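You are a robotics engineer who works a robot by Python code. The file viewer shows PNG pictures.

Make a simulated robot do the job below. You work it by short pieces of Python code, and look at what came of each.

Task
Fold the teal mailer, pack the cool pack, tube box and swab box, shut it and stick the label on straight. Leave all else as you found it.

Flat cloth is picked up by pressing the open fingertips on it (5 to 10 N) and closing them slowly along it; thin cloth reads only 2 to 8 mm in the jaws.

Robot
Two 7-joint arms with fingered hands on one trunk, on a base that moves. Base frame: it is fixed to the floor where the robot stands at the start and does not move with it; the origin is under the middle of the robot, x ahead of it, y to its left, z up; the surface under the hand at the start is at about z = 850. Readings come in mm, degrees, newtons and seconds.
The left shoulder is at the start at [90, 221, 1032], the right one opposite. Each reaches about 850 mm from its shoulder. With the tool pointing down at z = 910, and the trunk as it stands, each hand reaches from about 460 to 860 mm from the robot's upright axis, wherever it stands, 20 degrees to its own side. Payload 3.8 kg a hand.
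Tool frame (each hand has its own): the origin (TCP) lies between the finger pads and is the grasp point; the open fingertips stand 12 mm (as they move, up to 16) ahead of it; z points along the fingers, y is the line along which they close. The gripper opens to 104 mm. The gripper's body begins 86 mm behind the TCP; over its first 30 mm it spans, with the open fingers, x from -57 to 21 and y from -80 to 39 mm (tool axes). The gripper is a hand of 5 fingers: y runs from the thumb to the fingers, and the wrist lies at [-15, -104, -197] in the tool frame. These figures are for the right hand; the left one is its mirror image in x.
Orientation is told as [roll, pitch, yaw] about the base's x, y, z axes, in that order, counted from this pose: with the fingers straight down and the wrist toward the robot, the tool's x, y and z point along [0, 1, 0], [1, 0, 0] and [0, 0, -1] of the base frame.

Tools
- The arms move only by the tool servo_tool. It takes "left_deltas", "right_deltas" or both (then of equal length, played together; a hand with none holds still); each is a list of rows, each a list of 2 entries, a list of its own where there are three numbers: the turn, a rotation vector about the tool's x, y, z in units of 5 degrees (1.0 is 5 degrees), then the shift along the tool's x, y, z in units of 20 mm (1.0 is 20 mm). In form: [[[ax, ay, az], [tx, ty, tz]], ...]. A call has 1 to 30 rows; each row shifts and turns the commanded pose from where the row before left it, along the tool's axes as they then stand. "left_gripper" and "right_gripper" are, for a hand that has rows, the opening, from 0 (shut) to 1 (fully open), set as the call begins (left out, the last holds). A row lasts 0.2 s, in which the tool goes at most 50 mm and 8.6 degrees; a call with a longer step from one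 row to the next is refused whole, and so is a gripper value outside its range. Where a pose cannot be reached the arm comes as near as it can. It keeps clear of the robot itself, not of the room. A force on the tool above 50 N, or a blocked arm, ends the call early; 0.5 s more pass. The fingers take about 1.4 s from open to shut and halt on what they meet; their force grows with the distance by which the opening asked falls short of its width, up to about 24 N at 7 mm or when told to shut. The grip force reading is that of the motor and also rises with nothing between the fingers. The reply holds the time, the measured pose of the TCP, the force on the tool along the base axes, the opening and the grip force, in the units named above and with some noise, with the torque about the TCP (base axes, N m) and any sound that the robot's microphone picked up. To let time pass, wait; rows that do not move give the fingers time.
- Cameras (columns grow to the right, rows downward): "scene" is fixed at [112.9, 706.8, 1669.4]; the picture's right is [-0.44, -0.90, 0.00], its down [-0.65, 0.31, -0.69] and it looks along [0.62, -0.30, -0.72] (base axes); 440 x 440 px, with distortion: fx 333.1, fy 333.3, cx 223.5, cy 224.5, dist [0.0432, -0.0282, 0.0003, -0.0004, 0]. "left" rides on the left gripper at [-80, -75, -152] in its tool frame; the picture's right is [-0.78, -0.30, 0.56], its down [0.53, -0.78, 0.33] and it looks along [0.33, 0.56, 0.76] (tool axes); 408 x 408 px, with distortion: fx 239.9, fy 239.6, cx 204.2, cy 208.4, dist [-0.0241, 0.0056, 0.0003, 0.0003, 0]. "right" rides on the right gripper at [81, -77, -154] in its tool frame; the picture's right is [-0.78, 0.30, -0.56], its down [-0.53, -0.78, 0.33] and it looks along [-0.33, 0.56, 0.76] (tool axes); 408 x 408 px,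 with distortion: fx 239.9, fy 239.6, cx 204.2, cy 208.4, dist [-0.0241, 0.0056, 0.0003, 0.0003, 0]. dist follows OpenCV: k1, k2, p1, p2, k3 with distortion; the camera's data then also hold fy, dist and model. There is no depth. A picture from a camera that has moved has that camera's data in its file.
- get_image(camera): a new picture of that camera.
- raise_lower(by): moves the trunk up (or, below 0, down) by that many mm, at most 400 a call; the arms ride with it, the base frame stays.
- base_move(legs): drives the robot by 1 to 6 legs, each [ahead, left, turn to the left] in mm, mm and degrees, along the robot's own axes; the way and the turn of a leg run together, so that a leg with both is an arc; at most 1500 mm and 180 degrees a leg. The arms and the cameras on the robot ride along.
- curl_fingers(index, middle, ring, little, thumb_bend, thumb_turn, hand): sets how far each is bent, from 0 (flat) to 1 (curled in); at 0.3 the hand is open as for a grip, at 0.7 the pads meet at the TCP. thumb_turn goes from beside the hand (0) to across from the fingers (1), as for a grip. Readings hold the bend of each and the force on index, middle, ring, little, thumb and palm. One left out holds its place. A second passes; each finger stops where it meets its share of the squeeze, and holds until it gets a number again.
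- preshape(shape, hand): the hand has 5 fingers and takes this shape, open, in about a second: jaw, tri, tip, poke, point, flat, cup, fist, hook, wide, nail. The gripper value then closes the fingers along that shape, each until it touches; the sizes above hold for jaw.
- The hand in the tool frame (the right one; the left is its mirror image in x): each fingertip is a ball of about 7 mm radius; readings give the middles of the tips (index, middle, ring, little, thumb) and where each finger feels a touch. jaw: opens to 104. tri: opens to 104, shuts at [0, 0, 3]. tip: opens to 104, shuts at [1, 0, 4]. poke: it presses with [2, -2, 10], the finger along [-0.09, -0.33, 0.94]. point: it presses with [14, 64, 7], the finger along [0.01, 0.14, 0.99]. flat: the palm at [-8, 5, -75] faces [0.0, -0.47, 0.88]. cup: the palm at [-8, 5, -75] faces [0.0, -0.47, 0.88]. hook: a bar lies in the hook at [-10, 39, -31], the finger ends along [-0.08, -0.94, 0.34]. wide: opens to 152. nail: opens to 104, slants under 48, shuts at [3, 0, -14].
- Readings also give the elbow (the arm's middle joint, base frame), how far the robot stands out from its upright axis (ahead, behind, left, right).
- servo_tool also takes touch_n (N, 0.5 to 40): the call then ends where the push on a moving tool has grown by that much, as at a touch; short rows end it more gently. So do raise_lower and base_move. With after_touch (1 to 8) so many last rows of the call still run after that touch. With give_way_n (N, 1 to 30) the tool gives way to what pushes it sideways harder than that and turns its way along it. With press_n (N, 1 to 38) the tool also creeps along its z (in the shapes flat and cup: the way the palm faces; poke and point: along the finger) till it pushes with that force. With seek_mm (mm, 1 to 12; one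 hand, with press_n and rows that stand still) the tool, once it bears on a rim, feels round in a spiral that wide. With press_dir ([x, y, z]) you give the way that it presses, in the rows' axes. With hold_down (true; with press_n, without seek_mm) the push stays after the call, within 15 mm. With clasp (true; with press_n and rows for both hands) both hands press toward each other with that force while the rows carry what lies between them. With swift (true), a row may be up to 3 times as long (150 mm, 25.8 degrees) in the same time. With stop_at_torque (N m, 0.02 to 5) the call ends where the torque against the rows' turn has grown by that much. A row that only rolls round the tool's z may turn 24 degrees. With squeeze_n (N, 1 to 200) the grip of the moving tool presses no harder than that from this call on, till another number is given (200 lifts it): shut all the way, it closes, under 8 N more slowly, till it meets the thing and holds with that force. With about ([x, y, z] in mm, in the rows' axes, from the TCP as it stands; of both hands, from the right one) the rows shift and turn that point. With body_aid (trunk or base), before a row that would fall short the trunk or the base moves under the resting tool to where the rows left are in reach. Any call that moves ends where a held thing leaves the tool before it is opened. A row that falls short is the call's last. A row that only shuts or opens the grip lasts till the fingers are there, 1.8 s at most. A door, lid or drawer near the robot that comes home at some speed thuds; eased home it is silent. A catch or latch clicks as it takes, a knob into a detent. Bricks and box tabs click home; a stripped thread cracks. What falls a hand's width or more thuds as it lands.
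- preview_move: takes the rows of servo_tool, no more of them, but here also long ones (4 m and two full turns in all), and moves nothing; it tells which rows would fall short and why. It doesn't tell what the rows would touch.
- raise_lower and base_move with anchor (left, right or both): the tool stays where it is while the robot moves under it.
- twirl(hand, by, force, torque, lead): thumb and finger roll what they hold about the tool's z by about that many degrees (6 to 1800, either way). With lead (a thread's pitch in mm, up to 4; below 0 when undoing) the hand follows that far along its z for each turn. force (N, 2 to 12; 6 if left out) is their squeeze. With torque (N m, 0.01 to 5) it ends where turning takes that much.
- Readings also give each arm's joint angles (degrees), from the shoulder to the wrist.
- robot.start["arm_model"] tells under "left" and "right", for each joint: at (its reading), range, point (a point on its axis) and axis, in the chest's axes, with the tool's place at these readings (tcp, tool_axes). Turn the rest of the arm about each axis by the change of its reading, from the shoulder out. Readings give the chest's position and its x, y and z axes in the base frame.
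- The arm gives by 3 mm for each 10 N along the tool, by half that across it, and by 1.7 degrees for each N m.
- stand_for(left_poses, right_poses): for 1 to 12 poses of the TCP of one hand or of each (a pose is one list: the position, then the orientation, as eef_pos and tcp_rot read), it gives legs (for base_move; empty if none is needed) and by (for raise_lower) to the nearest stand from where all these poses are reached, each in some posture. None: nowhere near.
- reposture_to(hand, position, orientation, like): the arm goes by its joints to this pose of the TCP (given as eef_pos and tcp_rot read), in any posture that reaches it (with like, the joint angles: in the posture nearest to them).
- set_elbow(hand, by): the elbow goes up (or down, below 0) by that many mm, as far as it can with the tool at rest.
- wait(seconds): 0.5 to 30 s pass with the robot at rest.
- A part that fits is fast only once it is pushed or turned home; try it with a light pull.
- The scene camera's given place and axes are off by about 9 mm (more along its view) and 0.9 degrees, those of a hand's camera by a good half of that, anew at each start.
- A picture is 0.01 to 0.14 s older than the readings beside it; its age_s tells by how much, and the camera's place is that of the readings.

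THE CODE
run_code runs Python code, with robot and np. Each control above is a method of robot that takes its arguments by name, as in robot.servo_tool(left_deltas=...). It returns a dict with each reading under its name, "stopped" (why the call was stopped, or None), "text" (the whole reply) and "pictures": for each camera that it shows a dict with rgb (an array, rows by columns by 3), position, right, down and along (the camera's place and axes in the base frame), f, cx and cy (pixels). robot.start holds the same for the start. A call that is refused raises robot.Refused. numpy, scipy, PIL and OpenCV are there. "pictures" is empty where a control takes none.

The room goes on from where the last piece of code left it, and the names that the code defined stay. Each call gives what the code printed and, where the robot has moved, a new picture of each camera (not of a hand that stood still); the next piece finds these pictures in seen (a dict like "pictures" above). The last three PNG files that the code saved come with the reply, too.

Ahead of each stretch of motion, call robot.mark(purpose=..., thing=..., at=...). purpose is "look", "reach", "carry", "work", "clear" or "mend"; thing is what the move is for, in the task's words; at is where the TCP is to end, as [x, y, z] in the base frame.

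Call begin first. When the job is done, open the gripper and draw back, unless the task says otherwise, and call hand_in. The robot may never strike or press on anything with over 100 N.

Request:
begin()

```text
The code runs in /workdir/runs/start0.
time: 0.0
left_eef_pos: [433.5, 270.2, 1077.9]
left_tcp_rot: [0.1, 0.0, -0.1]
left_ft_force: [-0.2, 1.1, -0.1]
left_moment: [-0.01, 0.0, -0.05]
left_grip_width: 103.8
left_gripper_force: 0.0
left_shape: jaw
left_bend: [0.3, 0.3, 0.3, 0.3, 0.3, 0.97]
left_finger forces: [0.0, 0.0, 0.1, 0.0, 0.1, 0.1]
left_fingertips: [[-5.4, 57.4, 3.0], [10.6, 58.5, 4.0], [28.1, 60.5, -0.4], [43.3, 56.7, -18.1], [0.9, -58.6, 2.3]]
left_joint angles: [94.3, 64.8, -25.5, 123.5, 83.3, -115.2, 46.1]
left_elbow: [229.2, 479.7, 1027.6]
right_eef_pos: [593.4, -59.4, 1043.4]
right_tcp_rot: [0.0, 0.1, 0.0]
right_ft_force: [0.2, 0.9, -0.3]
right_moment: [0.02, 0.0, 0.01]
right_grip_width: 103.4
right_gripper_force: 0.0
right_shape: jaw
right_bend: [0.3, 0.3, 0.3, 0.3, 0.3, 0.97]
right_finger forces: [0.0, 0.1, 0.0, 0.0, 0.0, 0.0]
right_fingertips: [[6.2, 58.6, 2.8], [-10.8, 59.1, 4.1], [-28.9, 59.2, 0.2], [-42.5, 57.5, -18.9], [-0.4, -58.3, 2.2]]
right_joint angles: [97.0, 15.0, -41.0, 92.2, 41.0, -115.2, 45.3]
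right_elbow: [377.2, -277.5, 1009.6]
trunk travel left (down, up): [-125.0, 331.0]
robot x, y, heading: [1.7, 0.1, 0.0]
stands out: [669.0, 316.0, 559.0, 352.0]
chest position: [51.9, 0.1, 1043.1]
chest axes: [[0.9592, 0.0, -0.2826], [0.0, 1.0, -0.0001], [0.2826, 0.0001, 0.9592]]
at 0 s; pictures: scene, right, left
```

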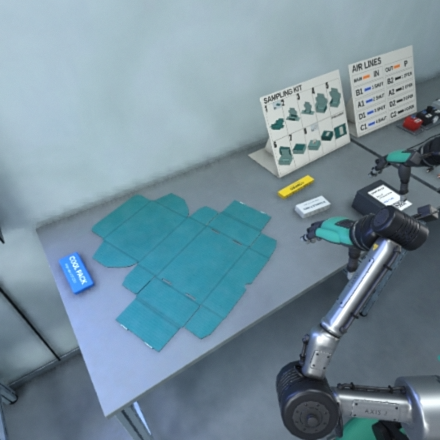

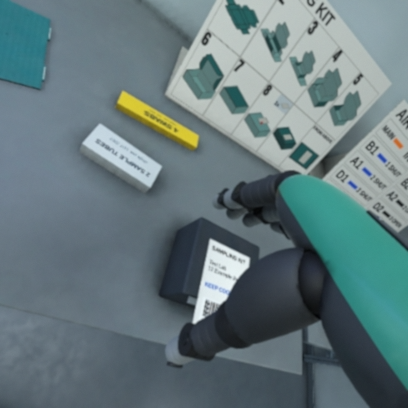

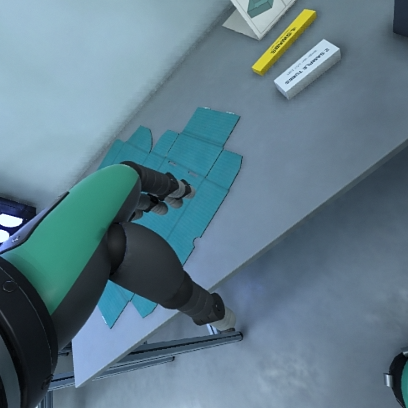

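```python
from PIL import Image
import cv2
print(robot.start.keys())
P=robot.start['pictures']
for k,v in P.items():
    print(k,{a:(b if a!='rgb' else b.shape) for a,b in v.items()})
def save(p,name,box=None,s=3):
    im=Image.fromarray(p['rgb'] if isinstance(p,dict) else p)
    if box: im=im.crop(box)
    im=im.resize((int(im.width*s),int(im.height*s)),Image.LANCZOS)
    im.save(name)
save(P['scene'],'a.png',(40,170,300,380),4.5)
save(P['scene'],'b.png',(240,40,440,240),5)
save(P['right'],'c.png',None,2.7)
print(robot.start['arm_model'])
```

```text
dict_keys(['stopped', 'text', 'time', 'left_eef_pos', 'left_tcp_rot', 'left_ft_force', 'left_moment', 'left_grip_width', 'left_gripper_force', 'left_shape', 'left_bend', 'left_finger forces', 'left_fingertips', 'left_joint angles', 'left_elbow', 'right_eef_pos', 'right_tcp_rot', 'right_ft_force', 'right_moment', 'right_grip_width', 'right_gripper_force', 'right_shape', 'right_bend', 'right_finger forces', 'right_fingertips', 'right_joint angles', 'right_elbow', 'trunk travel left (down, up)', 'robot x, y, heading', 'stands out', 'chest position', 'chest axes', 'pictures', 'arm_model'])
scene {'position': array([ 112.9,  706.8, 1669.4]), 'right': array([-0.437 , -0.8995,  0.    ]), 'down': array([-0.647 ,  0.3143, -0.6947]), 'along': array([ 0.6248, -0.3036, -0.7193]), 'f': 333.1, 'cx': 223.5, 'cy': 224.5, 'fy': 333.3, 'dist': array([ 0.0432, -0.0282,  0.0003, -0.0004,  0.    ]), 'model': 'radial', 'age_s': 0.046, 'rgb': (440, 440, 3)}
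right {'position': array([ 515.6,   22. , 1196.5]), 'right': array([ 0.298 , -0.7766,  0.5552]), 'down': array([-0.7767, -0.5353, -0.332 ]), 'along': array([ 0.5549, -0.3323, -0.7627]), 'f': 239.9, 'cx': 204.2, 'cy': 208.4, 'fy': 239.6, 'dist': array([-0.0241,  0.0056,  0.0003,  0.0003,  0.    ]), 'model': 'radial', 'age_s': 0.033, 'rgb': (408, 408, 3)}
left {'position': array([ 359.2,  190.1, 1229. ]), 'right': array([-0.2971, -0.7772, -0.5548]), 'down': array([-0.7768,  0.5346, -0.3329]), 'along': array([ 0.5553,  0.3321, -0.7625]), 'f': 239.9, 'cx': 204.2, 'cy': 208.4, 'fy': 239.6, 'dist': array([-0.0241,  0.0056,  0.0003,  0.0003,  0.    ]), 'model': 'radial', 'age_s': 0.029, 'rgb': (408, 408, 3)}
{'left': {'at': [94.3, 64.75, -25.53, 123.49, 83.31, -115.17, 46.13], 'range': [[-66.0, 170.0], [-23.0, 147.0], [-147.0, 147.0], [2.0, 144.0], [-164.0, 164.0], [-115.0, 115.0], [-172.0, 172.0]], 'point': [[39.6, 152.0, 0.2], [39.6, 221.0, 0.2], [76.8, 300.3, 3.0], [173.3, 479.7, 37.1], [192.4, 430.5, 132.5], [199.8, 285.0, 301.4], [243.9, 285.1, 268.6]], 'axis': [[0.0, -1.0, -0.0001], [-0.0753, -0.0001, 0.9972], [-0.4253, -0.9045, -0.0322], [0.8463, -0.3848, -0.3683], [-0.0328, 0.6524, -0.7572], [-0.4295, -0.6932, -0.5787], [-0.8028, -0.0003, 0.5962]], 'slides': [False, False, False, False, False, False, False], 'tcp': [355.7, 270.1, 141.6], 'tool_axes': [[-0.0004, 1.0, 0.0], [0.9593, 0.0004, 0.2824], [0.2824, 0.0001, -0.9593]]}, 'right': {'at': [97.05, 14.99, -41.0, 92.2, 41.03, -115.17, 45.27], 'range': [[-66.0, 170.0], [-23.0, 147.0], [-147.0, 147.0], [2.0, 144.0], [-164.0, 164.0], [-115.0, 115.0], [-172.0, 172.0]], 'point': [[39.6, -152.2, 0.2], [39.6, -221.2, 0.2], [123.6, -243.8, 10.6], [321.8, -278.0, 57.6], [354.3, -217.4, 142.3], [362.9, -74.0, 312.9], [407.0, -74.0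, 280.0]], 'axis': [[0.0, -1.0, -0.0001], [0.123, 0.0001, -0.9924], [0.9587, -0.2586, 0.1188], [-0.2744, -0.7291, 0.627], [0.0387, 0.6431, 0.7648], [0.4237, -0.7037, 0.5703], [0.8026, -0.0002, -0.5965]], 'slides': [False, False, False, False, False, False, False], 'tcp': [518.7, -59.0, 153.1], 'tool_axes': [[0.0001, 1.0, -0.0002], [0.9594, 0.0, 0.282], [0.282, -0.0002, -0.9594]]}}
at 0 s; pictures: a.png, b.png, c.png
```

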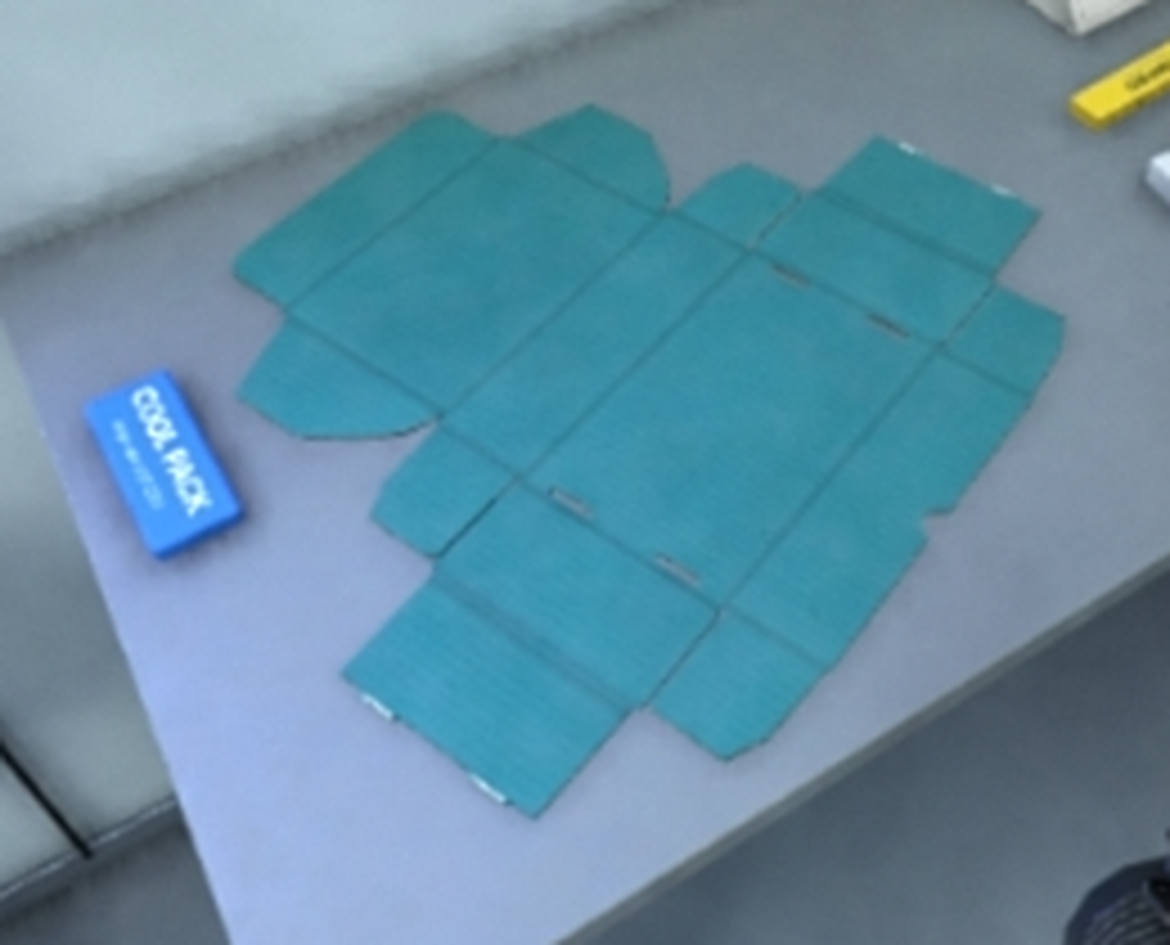

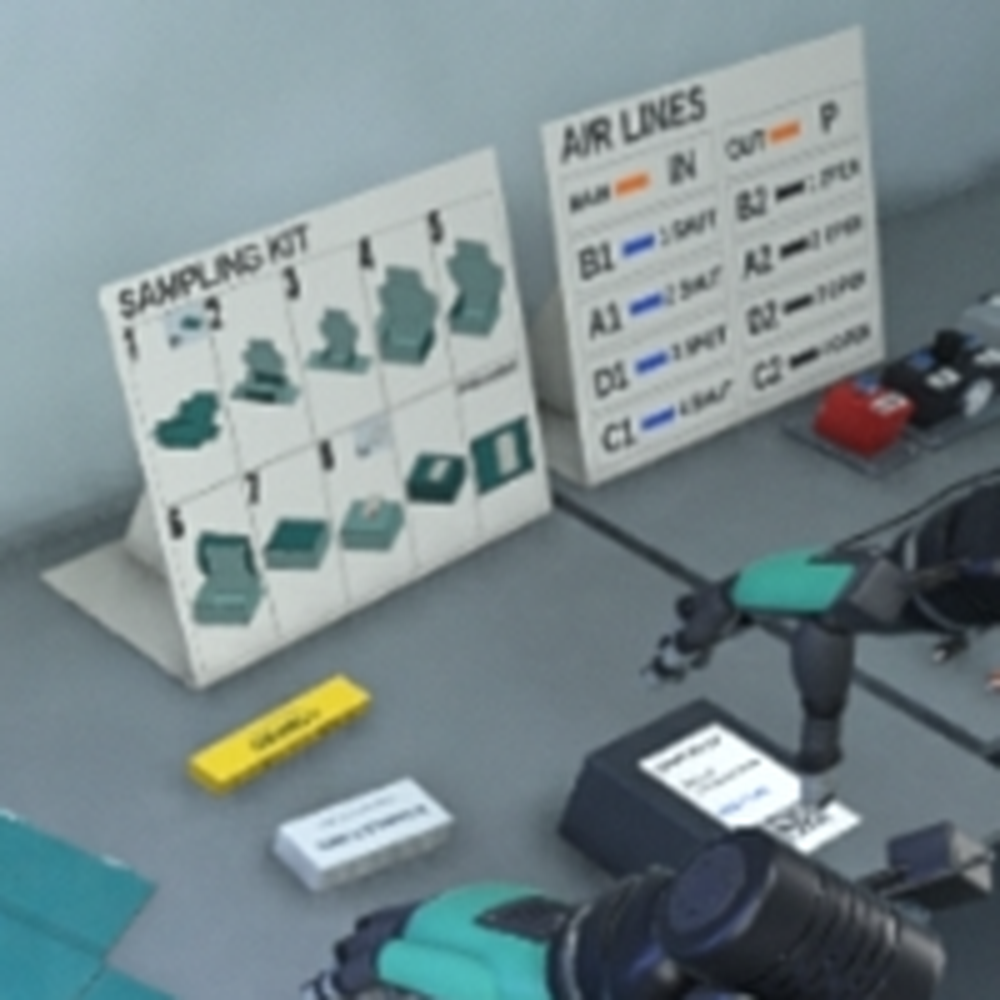

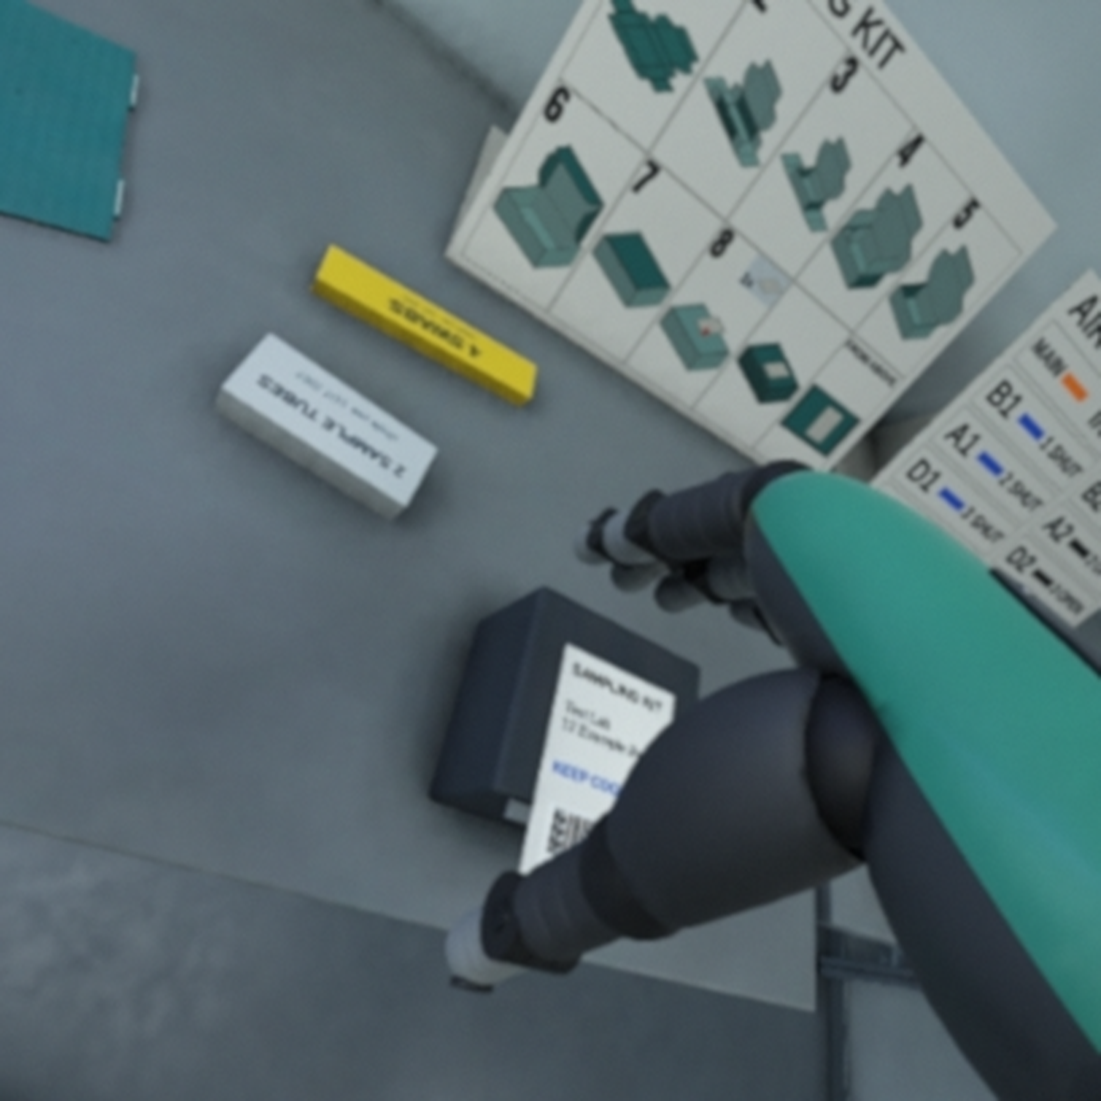

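```python
def K_of(p): return np.array([[p['f'],0,p['cx']],[0,p.get('fy',p['f']),p['cy']],[0,0,1.]])
def Rc(p):
    R=np.array([p['right'],p['down'],p['along']],float)
    u,s,vt=np.linalg.svd(R); return u@vt
def proj(p,X):
    X=np.asarray(X,float); sh=X.shape[:-1]
    Y=(X.reshape(-1,3)-p['position'])@Rc(p).T
    z=np.maximum(Y[:,2],1e-3); x=Y[:,0]/z; y=Y[:,1]/z
    k1,k2,p1,p2,k3=p['dist']; r2=x*x+y*y; r2=np.minimum(r2,2.0)
    d=1+k1*r2+k2*r2**2+k3*r2**3
    xd=x*d+2*p1*x*y+p2*(r2+2*x*x); yd=y*d+p1*(r2+2*y*y)+2*p2*x*y
    return np.stack([p['f']*xd+p['cx'],p['fy']*yd+p['cy']],-1).reshape(sh+(2,))
def ray(p,uv):
    n=cv2.undistortPoints(np.array([[uv]],float),K_of(p),np.array(p['dist'],float))[0,0]
    d=Rc(p).T@np.array([n[0],n[1],1]); return d/np.linalg.norm(d)
def onz(p,uv,z):
    d=ray(p,uv); return p['position']+d*(z-p['position'][2])/d[2]
def tri(obs):
    A=np.zeros((3,3)); b=np.zeros(3)
    for p,uv in obs:
        d=ray(p,uv); M=np.eye(3)-np.outer(d,d); A+=M; b+=M@p['position']
    X=np.linalg.solve(A,b)
    return X,[np.round(proj(p,X)-uv,1) for p,uv in obs]
def avg(cam,n=8):
    ims=[robot.get_image(camera=cam)['pictures'][cam] for i in range(n)]
    p=dict(ims[-1]); p['rgb']=np.clip(np.mean([i['rgb'].astype(float) for i in ims],0),0,255).astype(np.uint8); return p
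def top(p,z,xr,yr,s=1.5,grid=50,name=None):
    xs=np.arange(xr[1],xr[0],-1/s); ys=np.arange(yr[1],yr[0],-1/s)
    Y,X=np.meshgrid(ys,xs)
    uv=proj(p,np.stack([X,Y,np.full_like(X,z)],-1)).astype(np.float32)
    im=cv2.remap(p['rgb'],uv[...,0],uv[...,1],cv2.INTER_CUBIC)
    if grid:
        for x in range(int(np.ceil(xr[0]/grid))*grid,int(xr[1]),grid):
            r=int((xr[1]-x)*s); cv2.putText(im,str(x),(0,r-2),0,0.4,(255,255,0),1)
            for y in range(int(np.ceil(yr[0]/grid))*grid,int(yr[1]),grid):
                c=int((yr[1]-y)*s); cv2.drawMarker(im,(c,r),(255,255,0),0,6,1)
        for y in range(int(np.ceil(yr[0]/grid))*grid,int(yr[1]),grid):
            c=int((yr[1]-y)*s); cv2.putText(im,str(y),(c-10,10),0,0.4,(255,255,0),1)
    if name: Image.fromarray(im).save(name)
    return im
S0=avg('scene');R0=avg('right');L0=avg('left')
print(robot.wait.__doc__)
top(S0,850,(400,1050),(-250,900),1.3,name='a.png')
top(L0,850,(400,1050),(-250,900),1.3,name='b.png')
src=np.float32([[165,94],[302,176],[390,84],[260,-64]])
# card in right picture
src=np.float32([[446,256],[812,478],[1057,228],[700,-180]])/2.7
H=cv2.getPerspectiveTransform(src,np.float32([[0,1000],[1400,1000],[1400,0],[0,0]]))
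Image.fromarray(cv2.warpPerspective(R0['rgb'],H,(1400,1000),flags=cv2.INTER_LANCZOS4)).save('c.png')
```

```text
None
at 0 s; pictures: a.png, b.png, c.png
```

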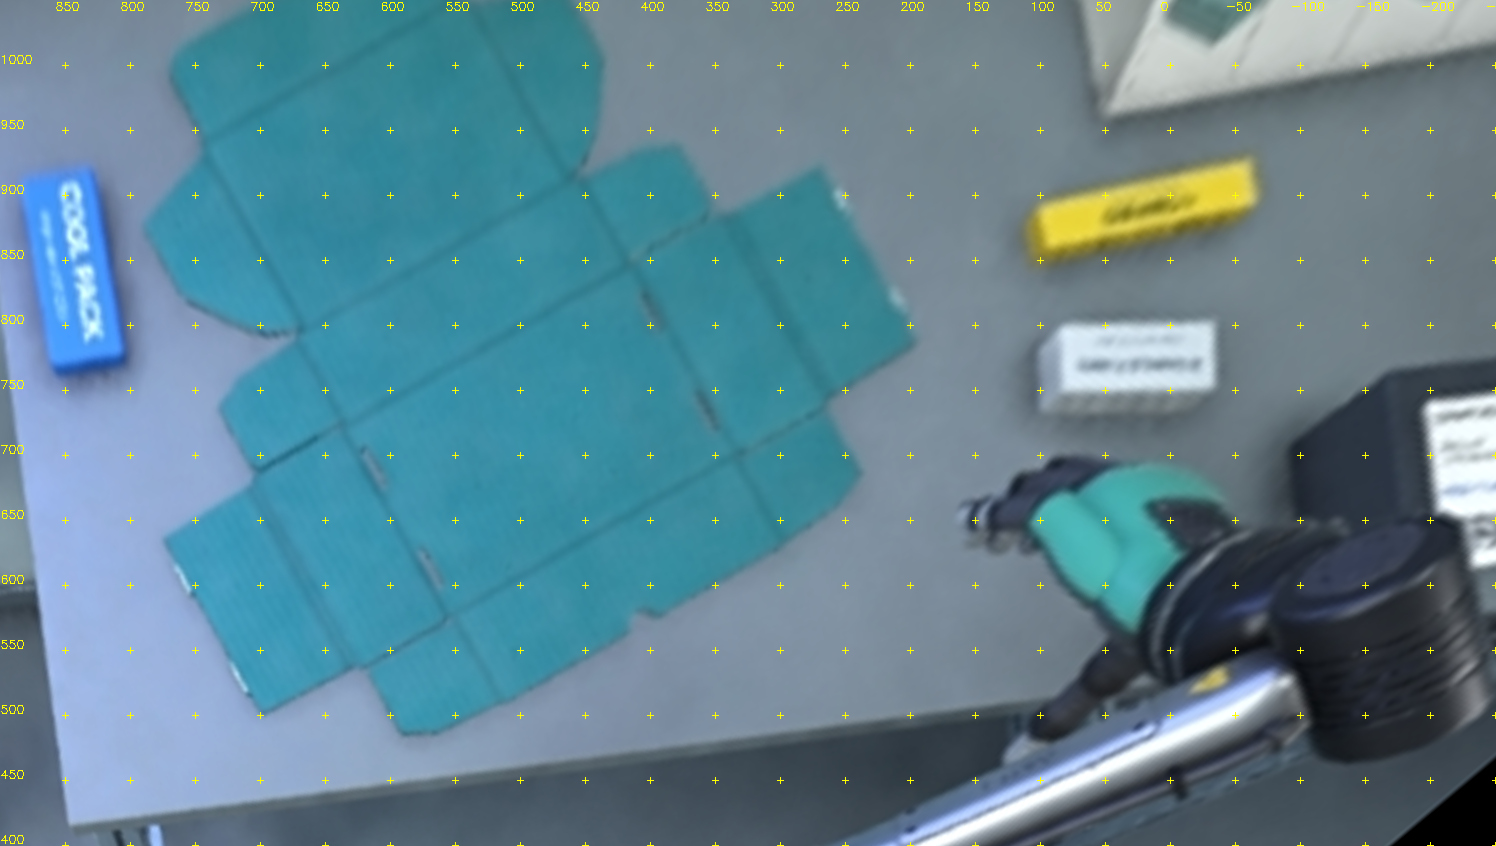

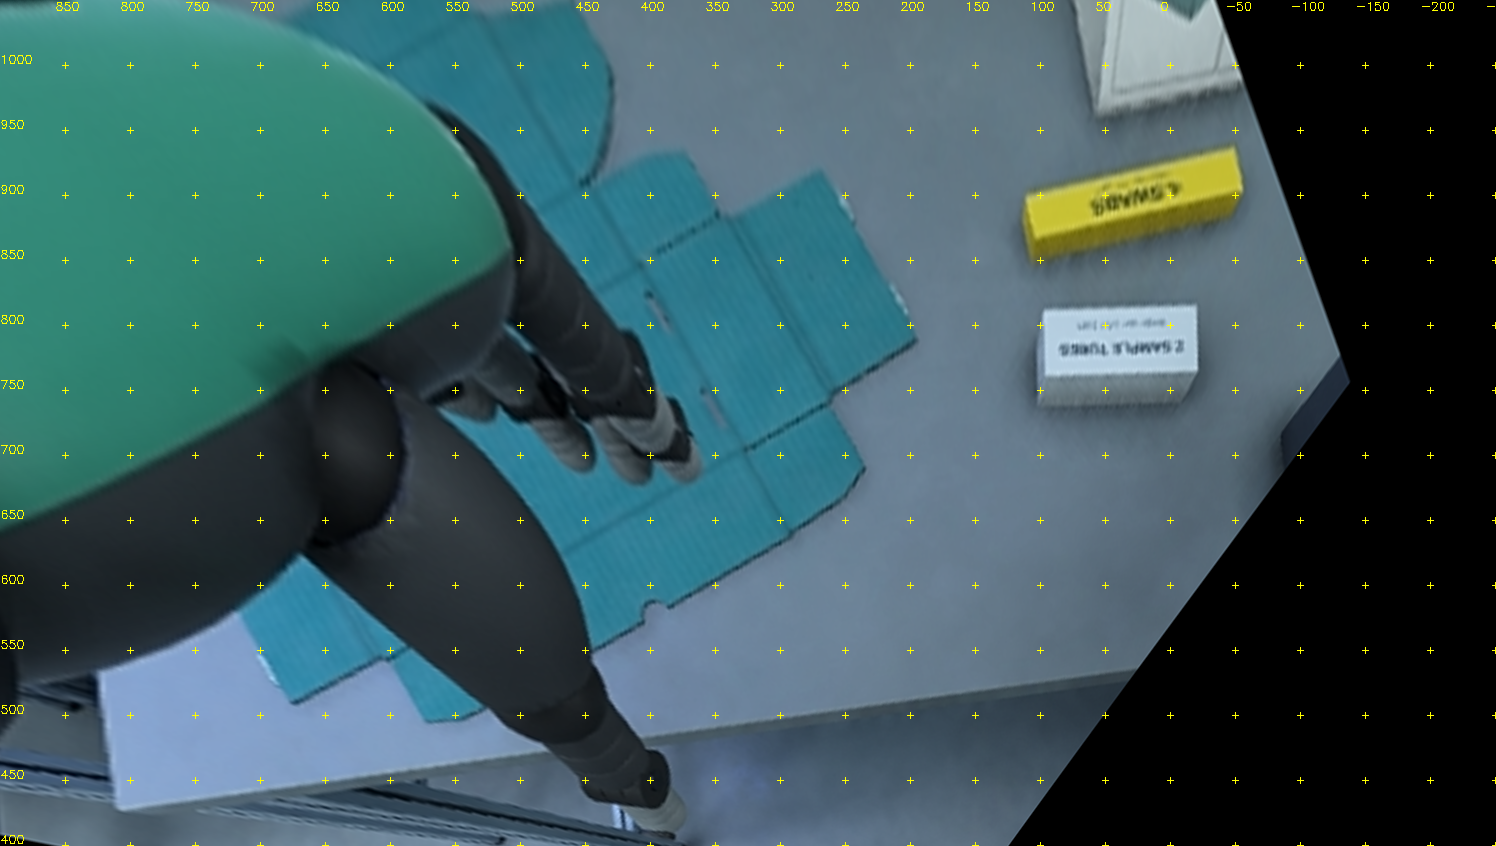

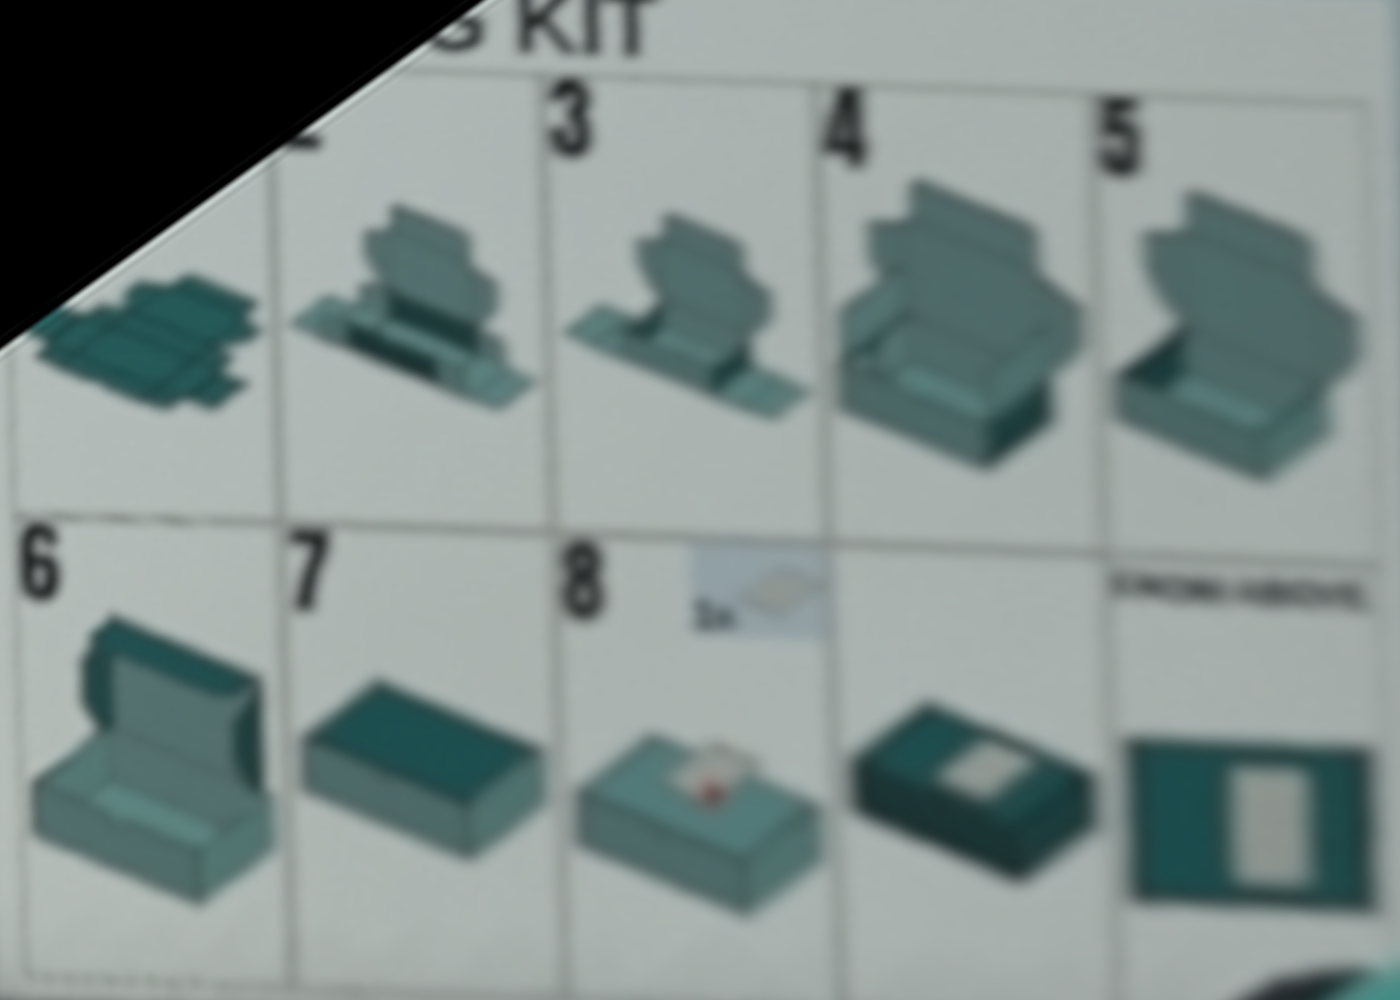

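```python
from scipy.spatial.transform import Rotation as Rot
class Fr:
    def __init__(s,x,y,th,z=850): s.o=np.array([x,y,z],float); s.th=th; s.R=Rot.from_euler('z',th,degrees=True).as_matrix()
    def w(s,p): return np.asarray(p,float)@s.R.T+s.o
    def l(s,p): return (np.asarray(p,float)-s.o)@s.R
B=Fr(712,484,29.5)
def topb(p,F,z,xr,yr,s=2,grid=50,name=None,gain=1):
    xs=np.arange(xr[1],xr[0],-1/s); ys=np.arange(yr[1],yr[0],-1/s)
    Y,X=np.meshgrid(ys,xs)
    uv=proj(p,F.w(np.stack([X,Y,np.full_like(X,z)],-1))).astype(np.float32)
    im=cv2.remap(p['rgb'],uv[...,0],uv[...,1],cv2.INTER_CUBIC)
    if gain!=1: im=np.clip((im.astype(float)-im.mean())*gain+128,0,255).astype(np.uint8)
    if grid:
        for x in range(int(np.ceil(xr[0]/grid))*grid,int(xr[1]),grid):
            r=int((xr[1]-x)*s); cv2.putText(im,str(x),(0,r-2),0,0.4,(255,255,0),1)
            for y in range(int(np.ceil(yr[0]/grid))*grid,int(yr[1]),grid):
                c=int((yr[1]-y)*s); cv2.drawMarker(im,(c,r),(255,255,0),0,6,1)
        for y in range(int(np.ceil(yr[0]/grid))*grid,int(yr[1]),grid):
            c=int((yr[1]-y)*s); cv2.putText(im,str(y),(c-10,10),0,0.4,(255,255,0),1)
    if name: Image.fromarray(im).save(name)
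    return im
topb(S0,B,0,(-200,440),(-320,320),2,name='a.png',gain=2)
topb(L0,B,0,(-200,440),(-320,320),2,name='b.png',gain=2)
save(L0,'c.png',(60,90,260,340),5.5)
```

```text
at 0 s; pictures: a.png, b.png, c.png
```

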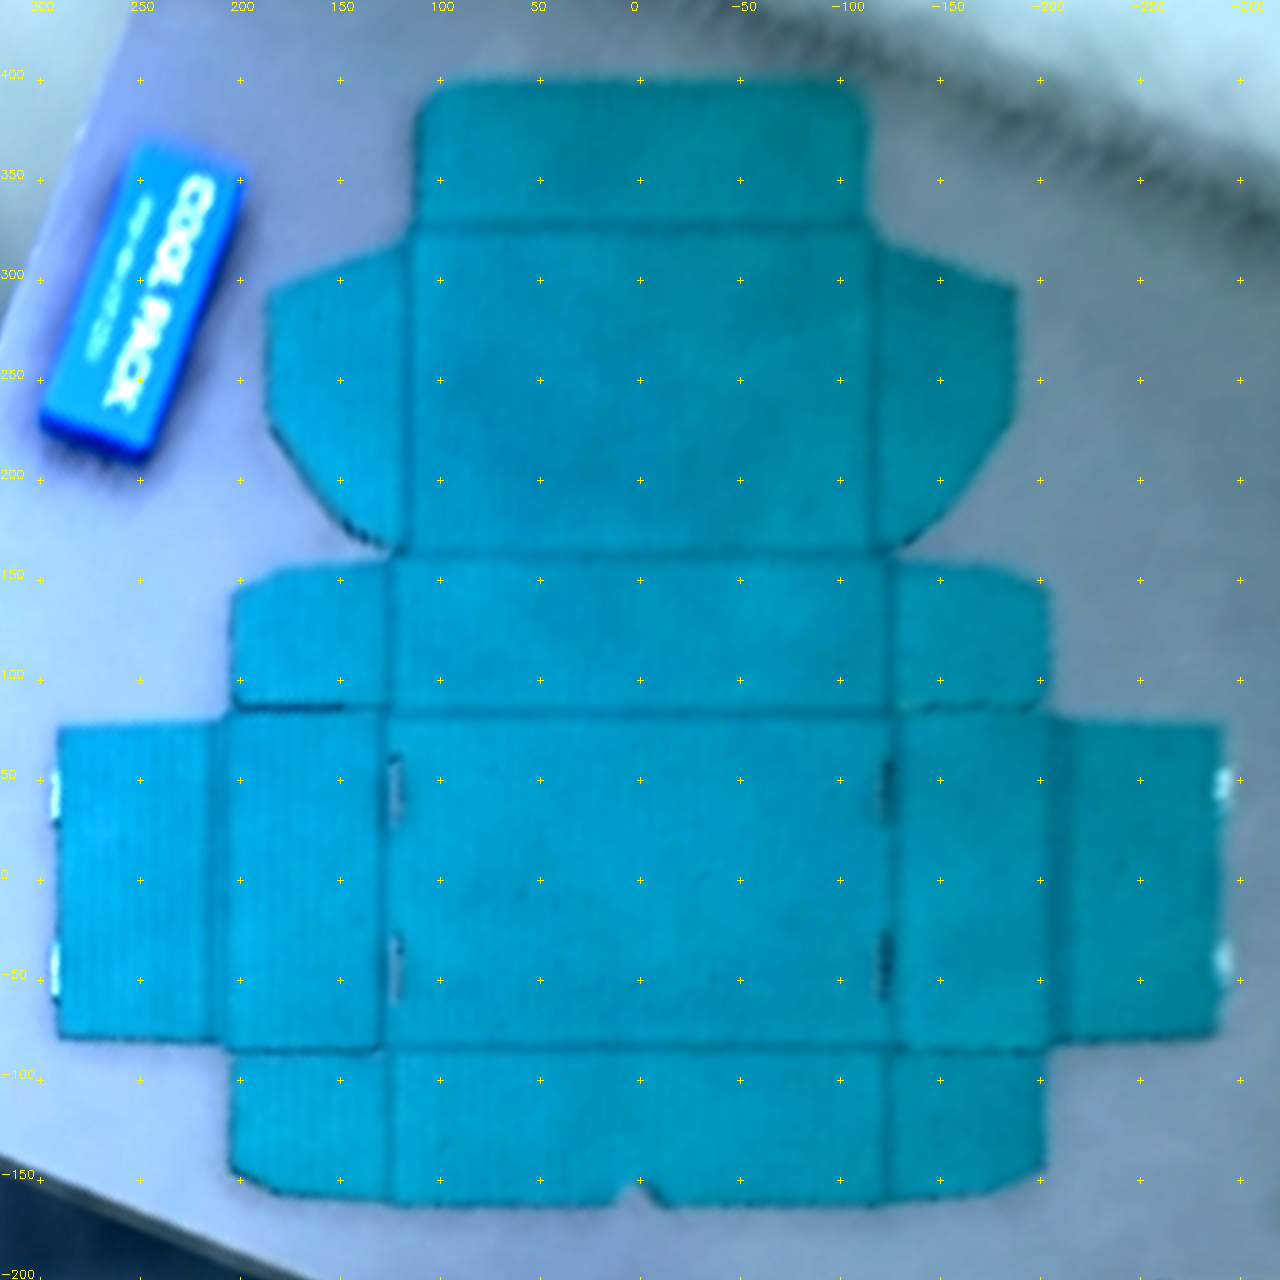

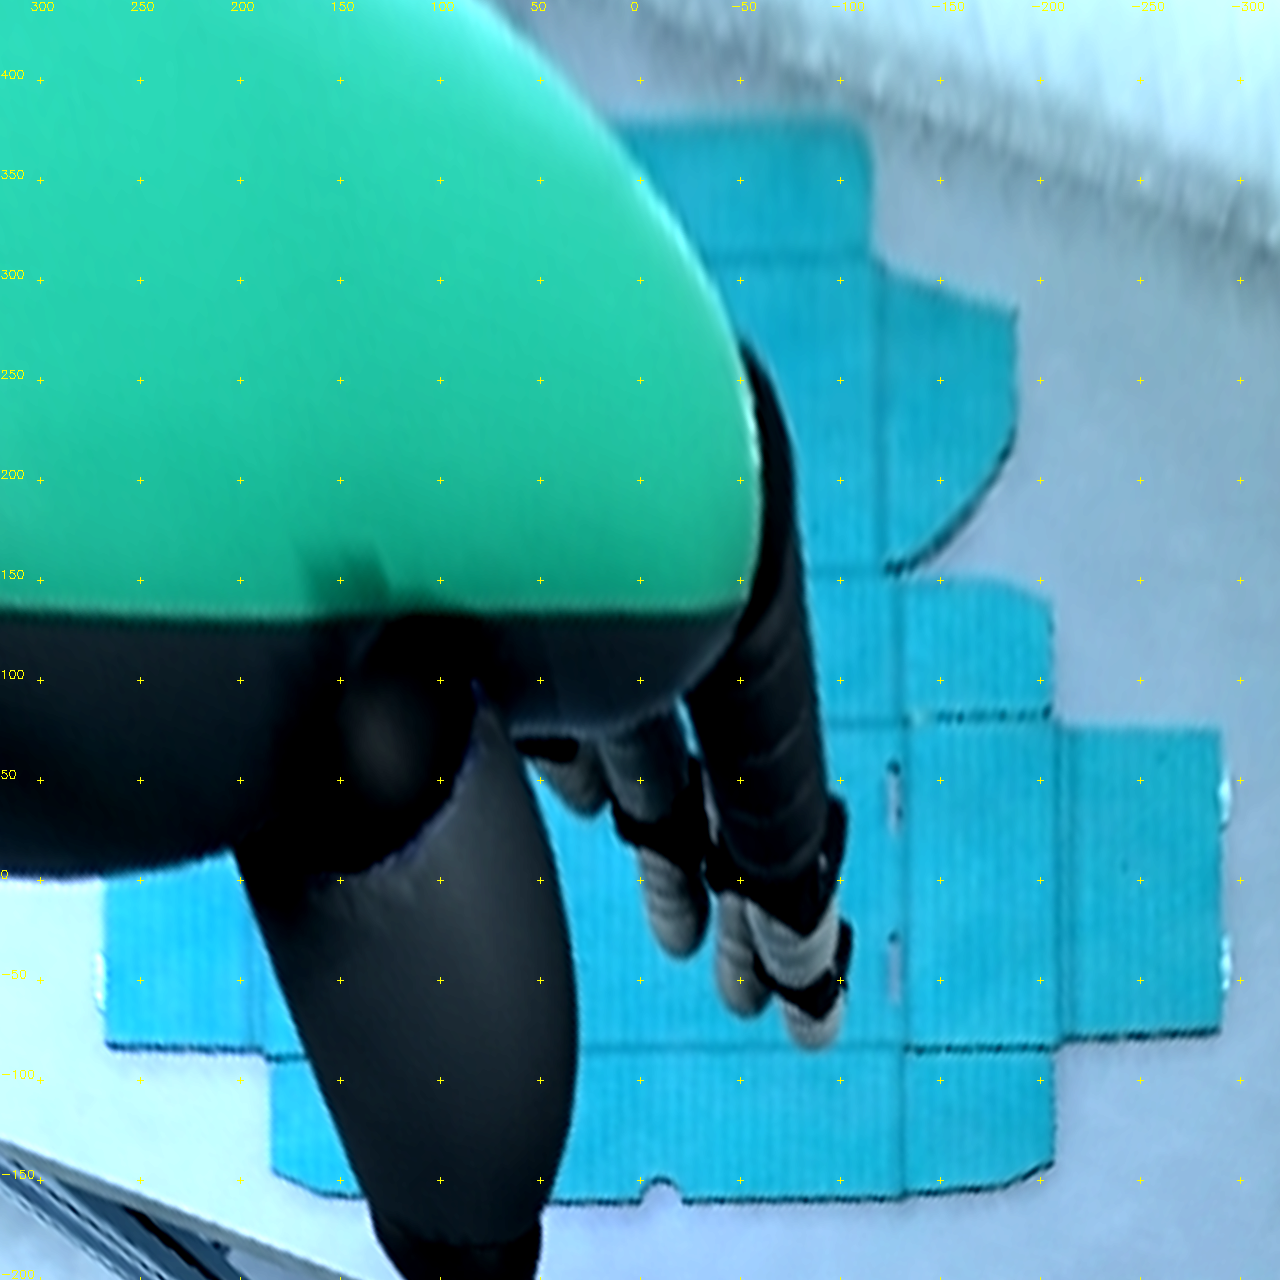

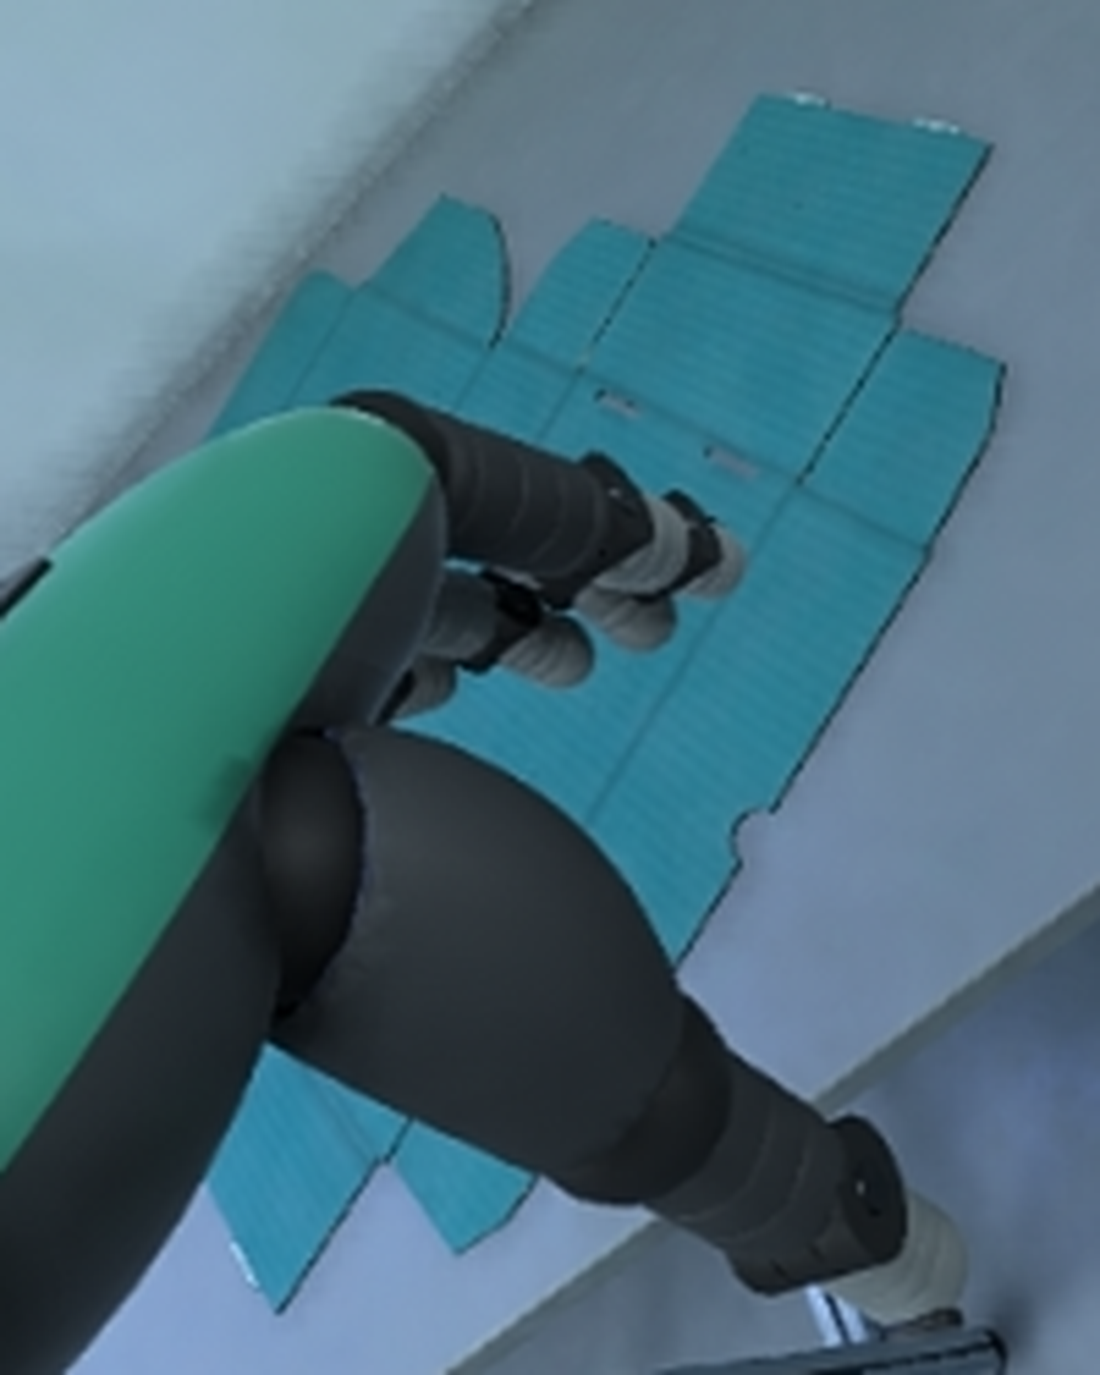

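```python
from scipy.optimize import least_squares
def rect2px(p,F,c,r,z=0,x1=440,y1=320,s=2): return proj(p,F.w([x1-r/s,y1-c/s,z]))
cs=[((890,716),(899,722)),((888,1047),(903,1045)),((1223,724),(1221,729)),((1220,1036),(1220,1031)),((58,1037),(106,1046)),((638,1204),(662,1201)),((868,226),(872,257)),((1018,290),(1018,311)),((230,1170),(272,1168)),((1046,1166),(1055,1162)),((886,792),(894,797)),((885,966),(894,968)),((885,555),(890,571))]
obs=[(rect2px(S0,B,*a),rect2px(L0,B,*b)) for a,b in cs]
for a,b in obs:
    X,e=tri([(S0,a),(L0,b)]); print(np.round(B.l(X),1),e)
def adj(p,d):
    q=dict(p); R=Rot.from_rotvec(np.radians(d[3:6])).as_matrix()
    q['position']=p['position']+d[:3]
    M=Rc(p)@R.T
    q['right'],q['down'],q['along']=M; return q
def res(x):
    s=adj(S0,x[:6]); l=adj(L0,x[6:12]); z=x[12]; r=[]
    for a,b in obs:
        X=onz(s,a,z); r+=list((proj(l,X)-b)/0.5)
    r+=list(x[:3]/6)+list(x[3:6]/0.55)+list(x[6:9]/3)+list(x[9:12]/0.3)+[(z-852)/8]
    return r
sol=least_squares(res,np.r_[np.zeros(12),852]); print(np.round(sol.x,2),sol.cost)
s=adj(S0,sol.x[:6])
for a,b in obs: print(np.round(B.l(onz(s,a,sol.x[12])),1))
print('base part',onz(L0,(388,380),100),onz(L0,(388,380),300))
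print('table edge',onz(L0,(77,386),850),onz(L0,(407,142),850),onz(R0,(0,305),850),onz(R0,(301,373),850))
```

```text
[  85.8 -129.8   -5.5] [array([-0. , -0.2]), array([0.1, 0.2])]
[ -79.1 -130.9   -6.2] [array([-0.1, -0.7]), array([0.4, 0.9])]
[  78.3 -291.9   -1.4] [array([-0. ,  0.2]), array([-0.1, -0.3])]
[ -78.8 -288.     2.7] [array([ 0. , -0.1]), array([0.1, 0.2])]
[-67.7 284.9 -19.4] [array([-0.5, -1.1]), array([0.6, 1.1])]
[-155.8   -7.8  -10.8] [array([-0.4, -1. ]), array([0.8, 1.4])]
[ 332.8 -118.1   -8.7] [array([-0. ,  0.6]), array([-0.3, -0.6])]
[ 298.5 -191.9   -5.8] [array([-0. ,  0.4]), array([-0.2, -0.5])]
[-135.1  196.6  -17.4] [array([-0.8, -1.6]), array([1. , 1.9])]
[-140.8 -207.    -2.5] [array([-0.1, -0.5]), array([0.3, 0.8])]
[  47.2 -127.2   -4.9] [array([-0. , -0.2]), array([0.1, 0.2])]
[ -40.1 -127.    -4.7] [array([-0. , -0.3]), array([0.2, 0.4])]
[ 166.2 -126.3   -6.5] [array([0. , 0.3]), array([-0.1, -0.3])]
[ 1.046e+01 -9.400e-01 -2.610e+00  1.700e-01  3.100e-01  5.700e-01
 -2.610e+00  2.300e-01  3.200e+00  1.700e-01  2.200e-01  6.000e-02
  8.339e+02] 12.231563953603771
[  99.3 -128.1  -16.1]
[ -67.7 -129.1  -16.1]
[  96.4 -295.5  -16.1]
[ -60.9 -296.1  -16.1]
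[-66.  290.  -16.1]
[-148.1   -4.1  -16.1]
[ 346.1 -113.9  -16.1]
[ 314.3 -189.7  -16.1]
[-132.6  202.3  -16.1]
[-127.2 -209.4  -16.1]
[  60.9 -126.5  -16.1]
[ -26.9 -127.1  -16.1]
[ 180.4 -124.5  -16.1]
base part [167.94595366 280.66955966 100.        ] [201.82620988 264.62535068 300.        ]
table edge [428.36274594 802.58179916 850.        ] [531.03528903  29.31502642 850.        ] [510.09860436  52.45641178 850.        ] [ 577.2267339  -439.74698095  850.        ]
at 0 s; pictures: none, as the robot has not moved
```

```python
R00=np.array([[0,1,0],[1,0,0],[0,0,-1]],float).T
def Rrpy(r): return Rot.from_euler('xyz',r,degrees=True).as_matrix()@R00
def rpy(R): return Rot.from_matrix(R@R00.T).as_euler('xyz',degrees=True)
def Rax(ax,d):
    v={'x':[1,0,0],'y':[0,1,0],'z':[0,0,1]}[ax] if isinstance(ax,str) else np.asarray(ax,float)/np.linalg.norm(ax)
    return Rot.from_rotvec(np.array(v)*np.radians(d)).as_matrix()
ST=dict(robot.start)
def pose(h): return np.array(ST[h+'_eef_pos'],float),Rrpy(ST[h+'_tcp_rot'])
AM=robot.start['arm_model']
def fk(h,q):
    m=AM[h]; R=np.eye(3); t=np.zeros(3); pts=[]; axs=[]
    for i in range(7):
        p=np.array(m['point'][i]); a=np.array(m['axis'][i]); a=a/np.linalg.norm(a)
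        pts.append(R@p+t); axs.append(R@a)
        Ri=Rot.from_rotvec(a*np.radians(q[i]-m['at'][i])).as_matrix()
        t=t+R@(p-Ri@p); R=R@Ri
    return R@np.array(m['tcp'])+t, R@np.array(m['tool_axes']).T, np.array(pts), np.array(axs)
def chest(): return np.array(ST['chest position'],float),np.array(ST['chest axes'],float).T
def ik(h,p,R,q0=None,ch=None,it=60):
    cp,cR=ch or chest(); pl=cR.T@(p-cp); Rl=cR.T@R
    q=np.array(q0 if q0 is not None else ST[h+'_joint angles'],float); rg=np.array(AM[h]['range'])
    for k in range(it):
        P_,R_,pts,axs=fk(h,q)
        e=np.r_[pl-P_,200*Rot.from_matrix(Rl@R_.T).as_rotvec()]
        if np.linalg.norm(e)<0.2: break
        J=np.array([np.r_[np.cross(a,P_-pt),200*a] for pt,a in zip(pts,axs)]).T
        free=np.ones(7,bool)
        for _ in range(3):
            Jf=J*free; dq=np.degrees(Jf.T@np.linalg.solve(Jf@Jf.T+100*np.eye(6),e))
            bad=((q<=rg[:,0]+1)&(dq<0))|((q>=rg[:,1]-1)&(dq>0))
            if not bad.any(): break
            free&=~bad
        dq*=min(1,15/max(1e-6,np.abs(dq).max())); q=np.clip(q+dq,rg[:,0]+1,rg[:,1]-1)
    return q,np.linalg.norm(e),pts@cR.T+cp
def Rb(yaw=0,tilt=0,roll=0,F=None):
    F=F or B
    return F.R@Rax('z',yaw)@Rax('y',-tilt)@Rax('x',roll)@R00
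def P6(p,R): return [float(x) for x in np.r_[p,rpy(R)]]
rp=[P6(B.w([-130,0,50]),Rb(30,45)),P6(B.w([-20,0,100]),Rb(30,45)),P6(B.w([225,-135,50]),Rb(45,45)),P6(B.w([-30,-260,50]),Rb(45,45)),P6(B.w([0,-125,30]),Rb(90,0)),P6(B.w([60,-80,250]),Rb(45,45))]
lp=[P6(B.w([0,60,15]),Rb(-45,0)),P6(B.w([0,125,30]),Rb(-90,0))]
print(robot.stand_for(left_poses=lp,right_poses=rp))
for D in (520,560,600):
  for sx,sz in ((0,1200),(40,1200)):
    o=B.w([-D+sx-40,0,0]); o[2]=sz
    out=[]
    for h,ps in (('right',rp),('left',lp)):
        for p in ps:
            q,e,pts=ik(h,np.array(p[:3]),Rrpy(p[3:]),[40,30,-30,90,41,-60,45] ,(o,B.R)); out.append((round(e),int(pts[3][2])))
    print(D,sx,out)
```

```text
{'stopped': None, 'text': 'legs: [[300.0, 150.0, 0.0], [0.0, 0.0, 15.0]]\nby: 0.0', 'legs': [[300.0, 150.0, 0.0], [0.0, 0.0, 15.0]], 'by': 0.0, 'pictures': {}}
520 0 [(0, 939), (0, 954), (37, 1112), (0, 989), (0, 1054), (0, 1057), (0, 1024), (0, 1054)]
520 40 [(0, 947), (0, 950), (0, 1053), (0, 1137), (0, 1042), (0, 1055), (0, 1017), (0, 1042)]
560 0 [(0, 936), (0, 960), (81, 1079), (0, 988), (0, 1077), (0, 1059), (0, 1035), (0, 1077)]
560 40 [(0, 939), (0, 954), (37, 1112), (0, 989), (0, 1054), (0, 1057), (0, 1024), (0, 1054)]
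600 0 [(0, 937), (0, 970), (128, 1118), (0, 989), (3, 1137), (0, 1066), (0, 1051), (3, 1137)]
600 40 [(0, 936), (0, 960), (81, 1079), (0, 988), (0, 1077), (0, 1059), (0, 1035), (0, 1077)]
at 0 s; pictures: scene
```

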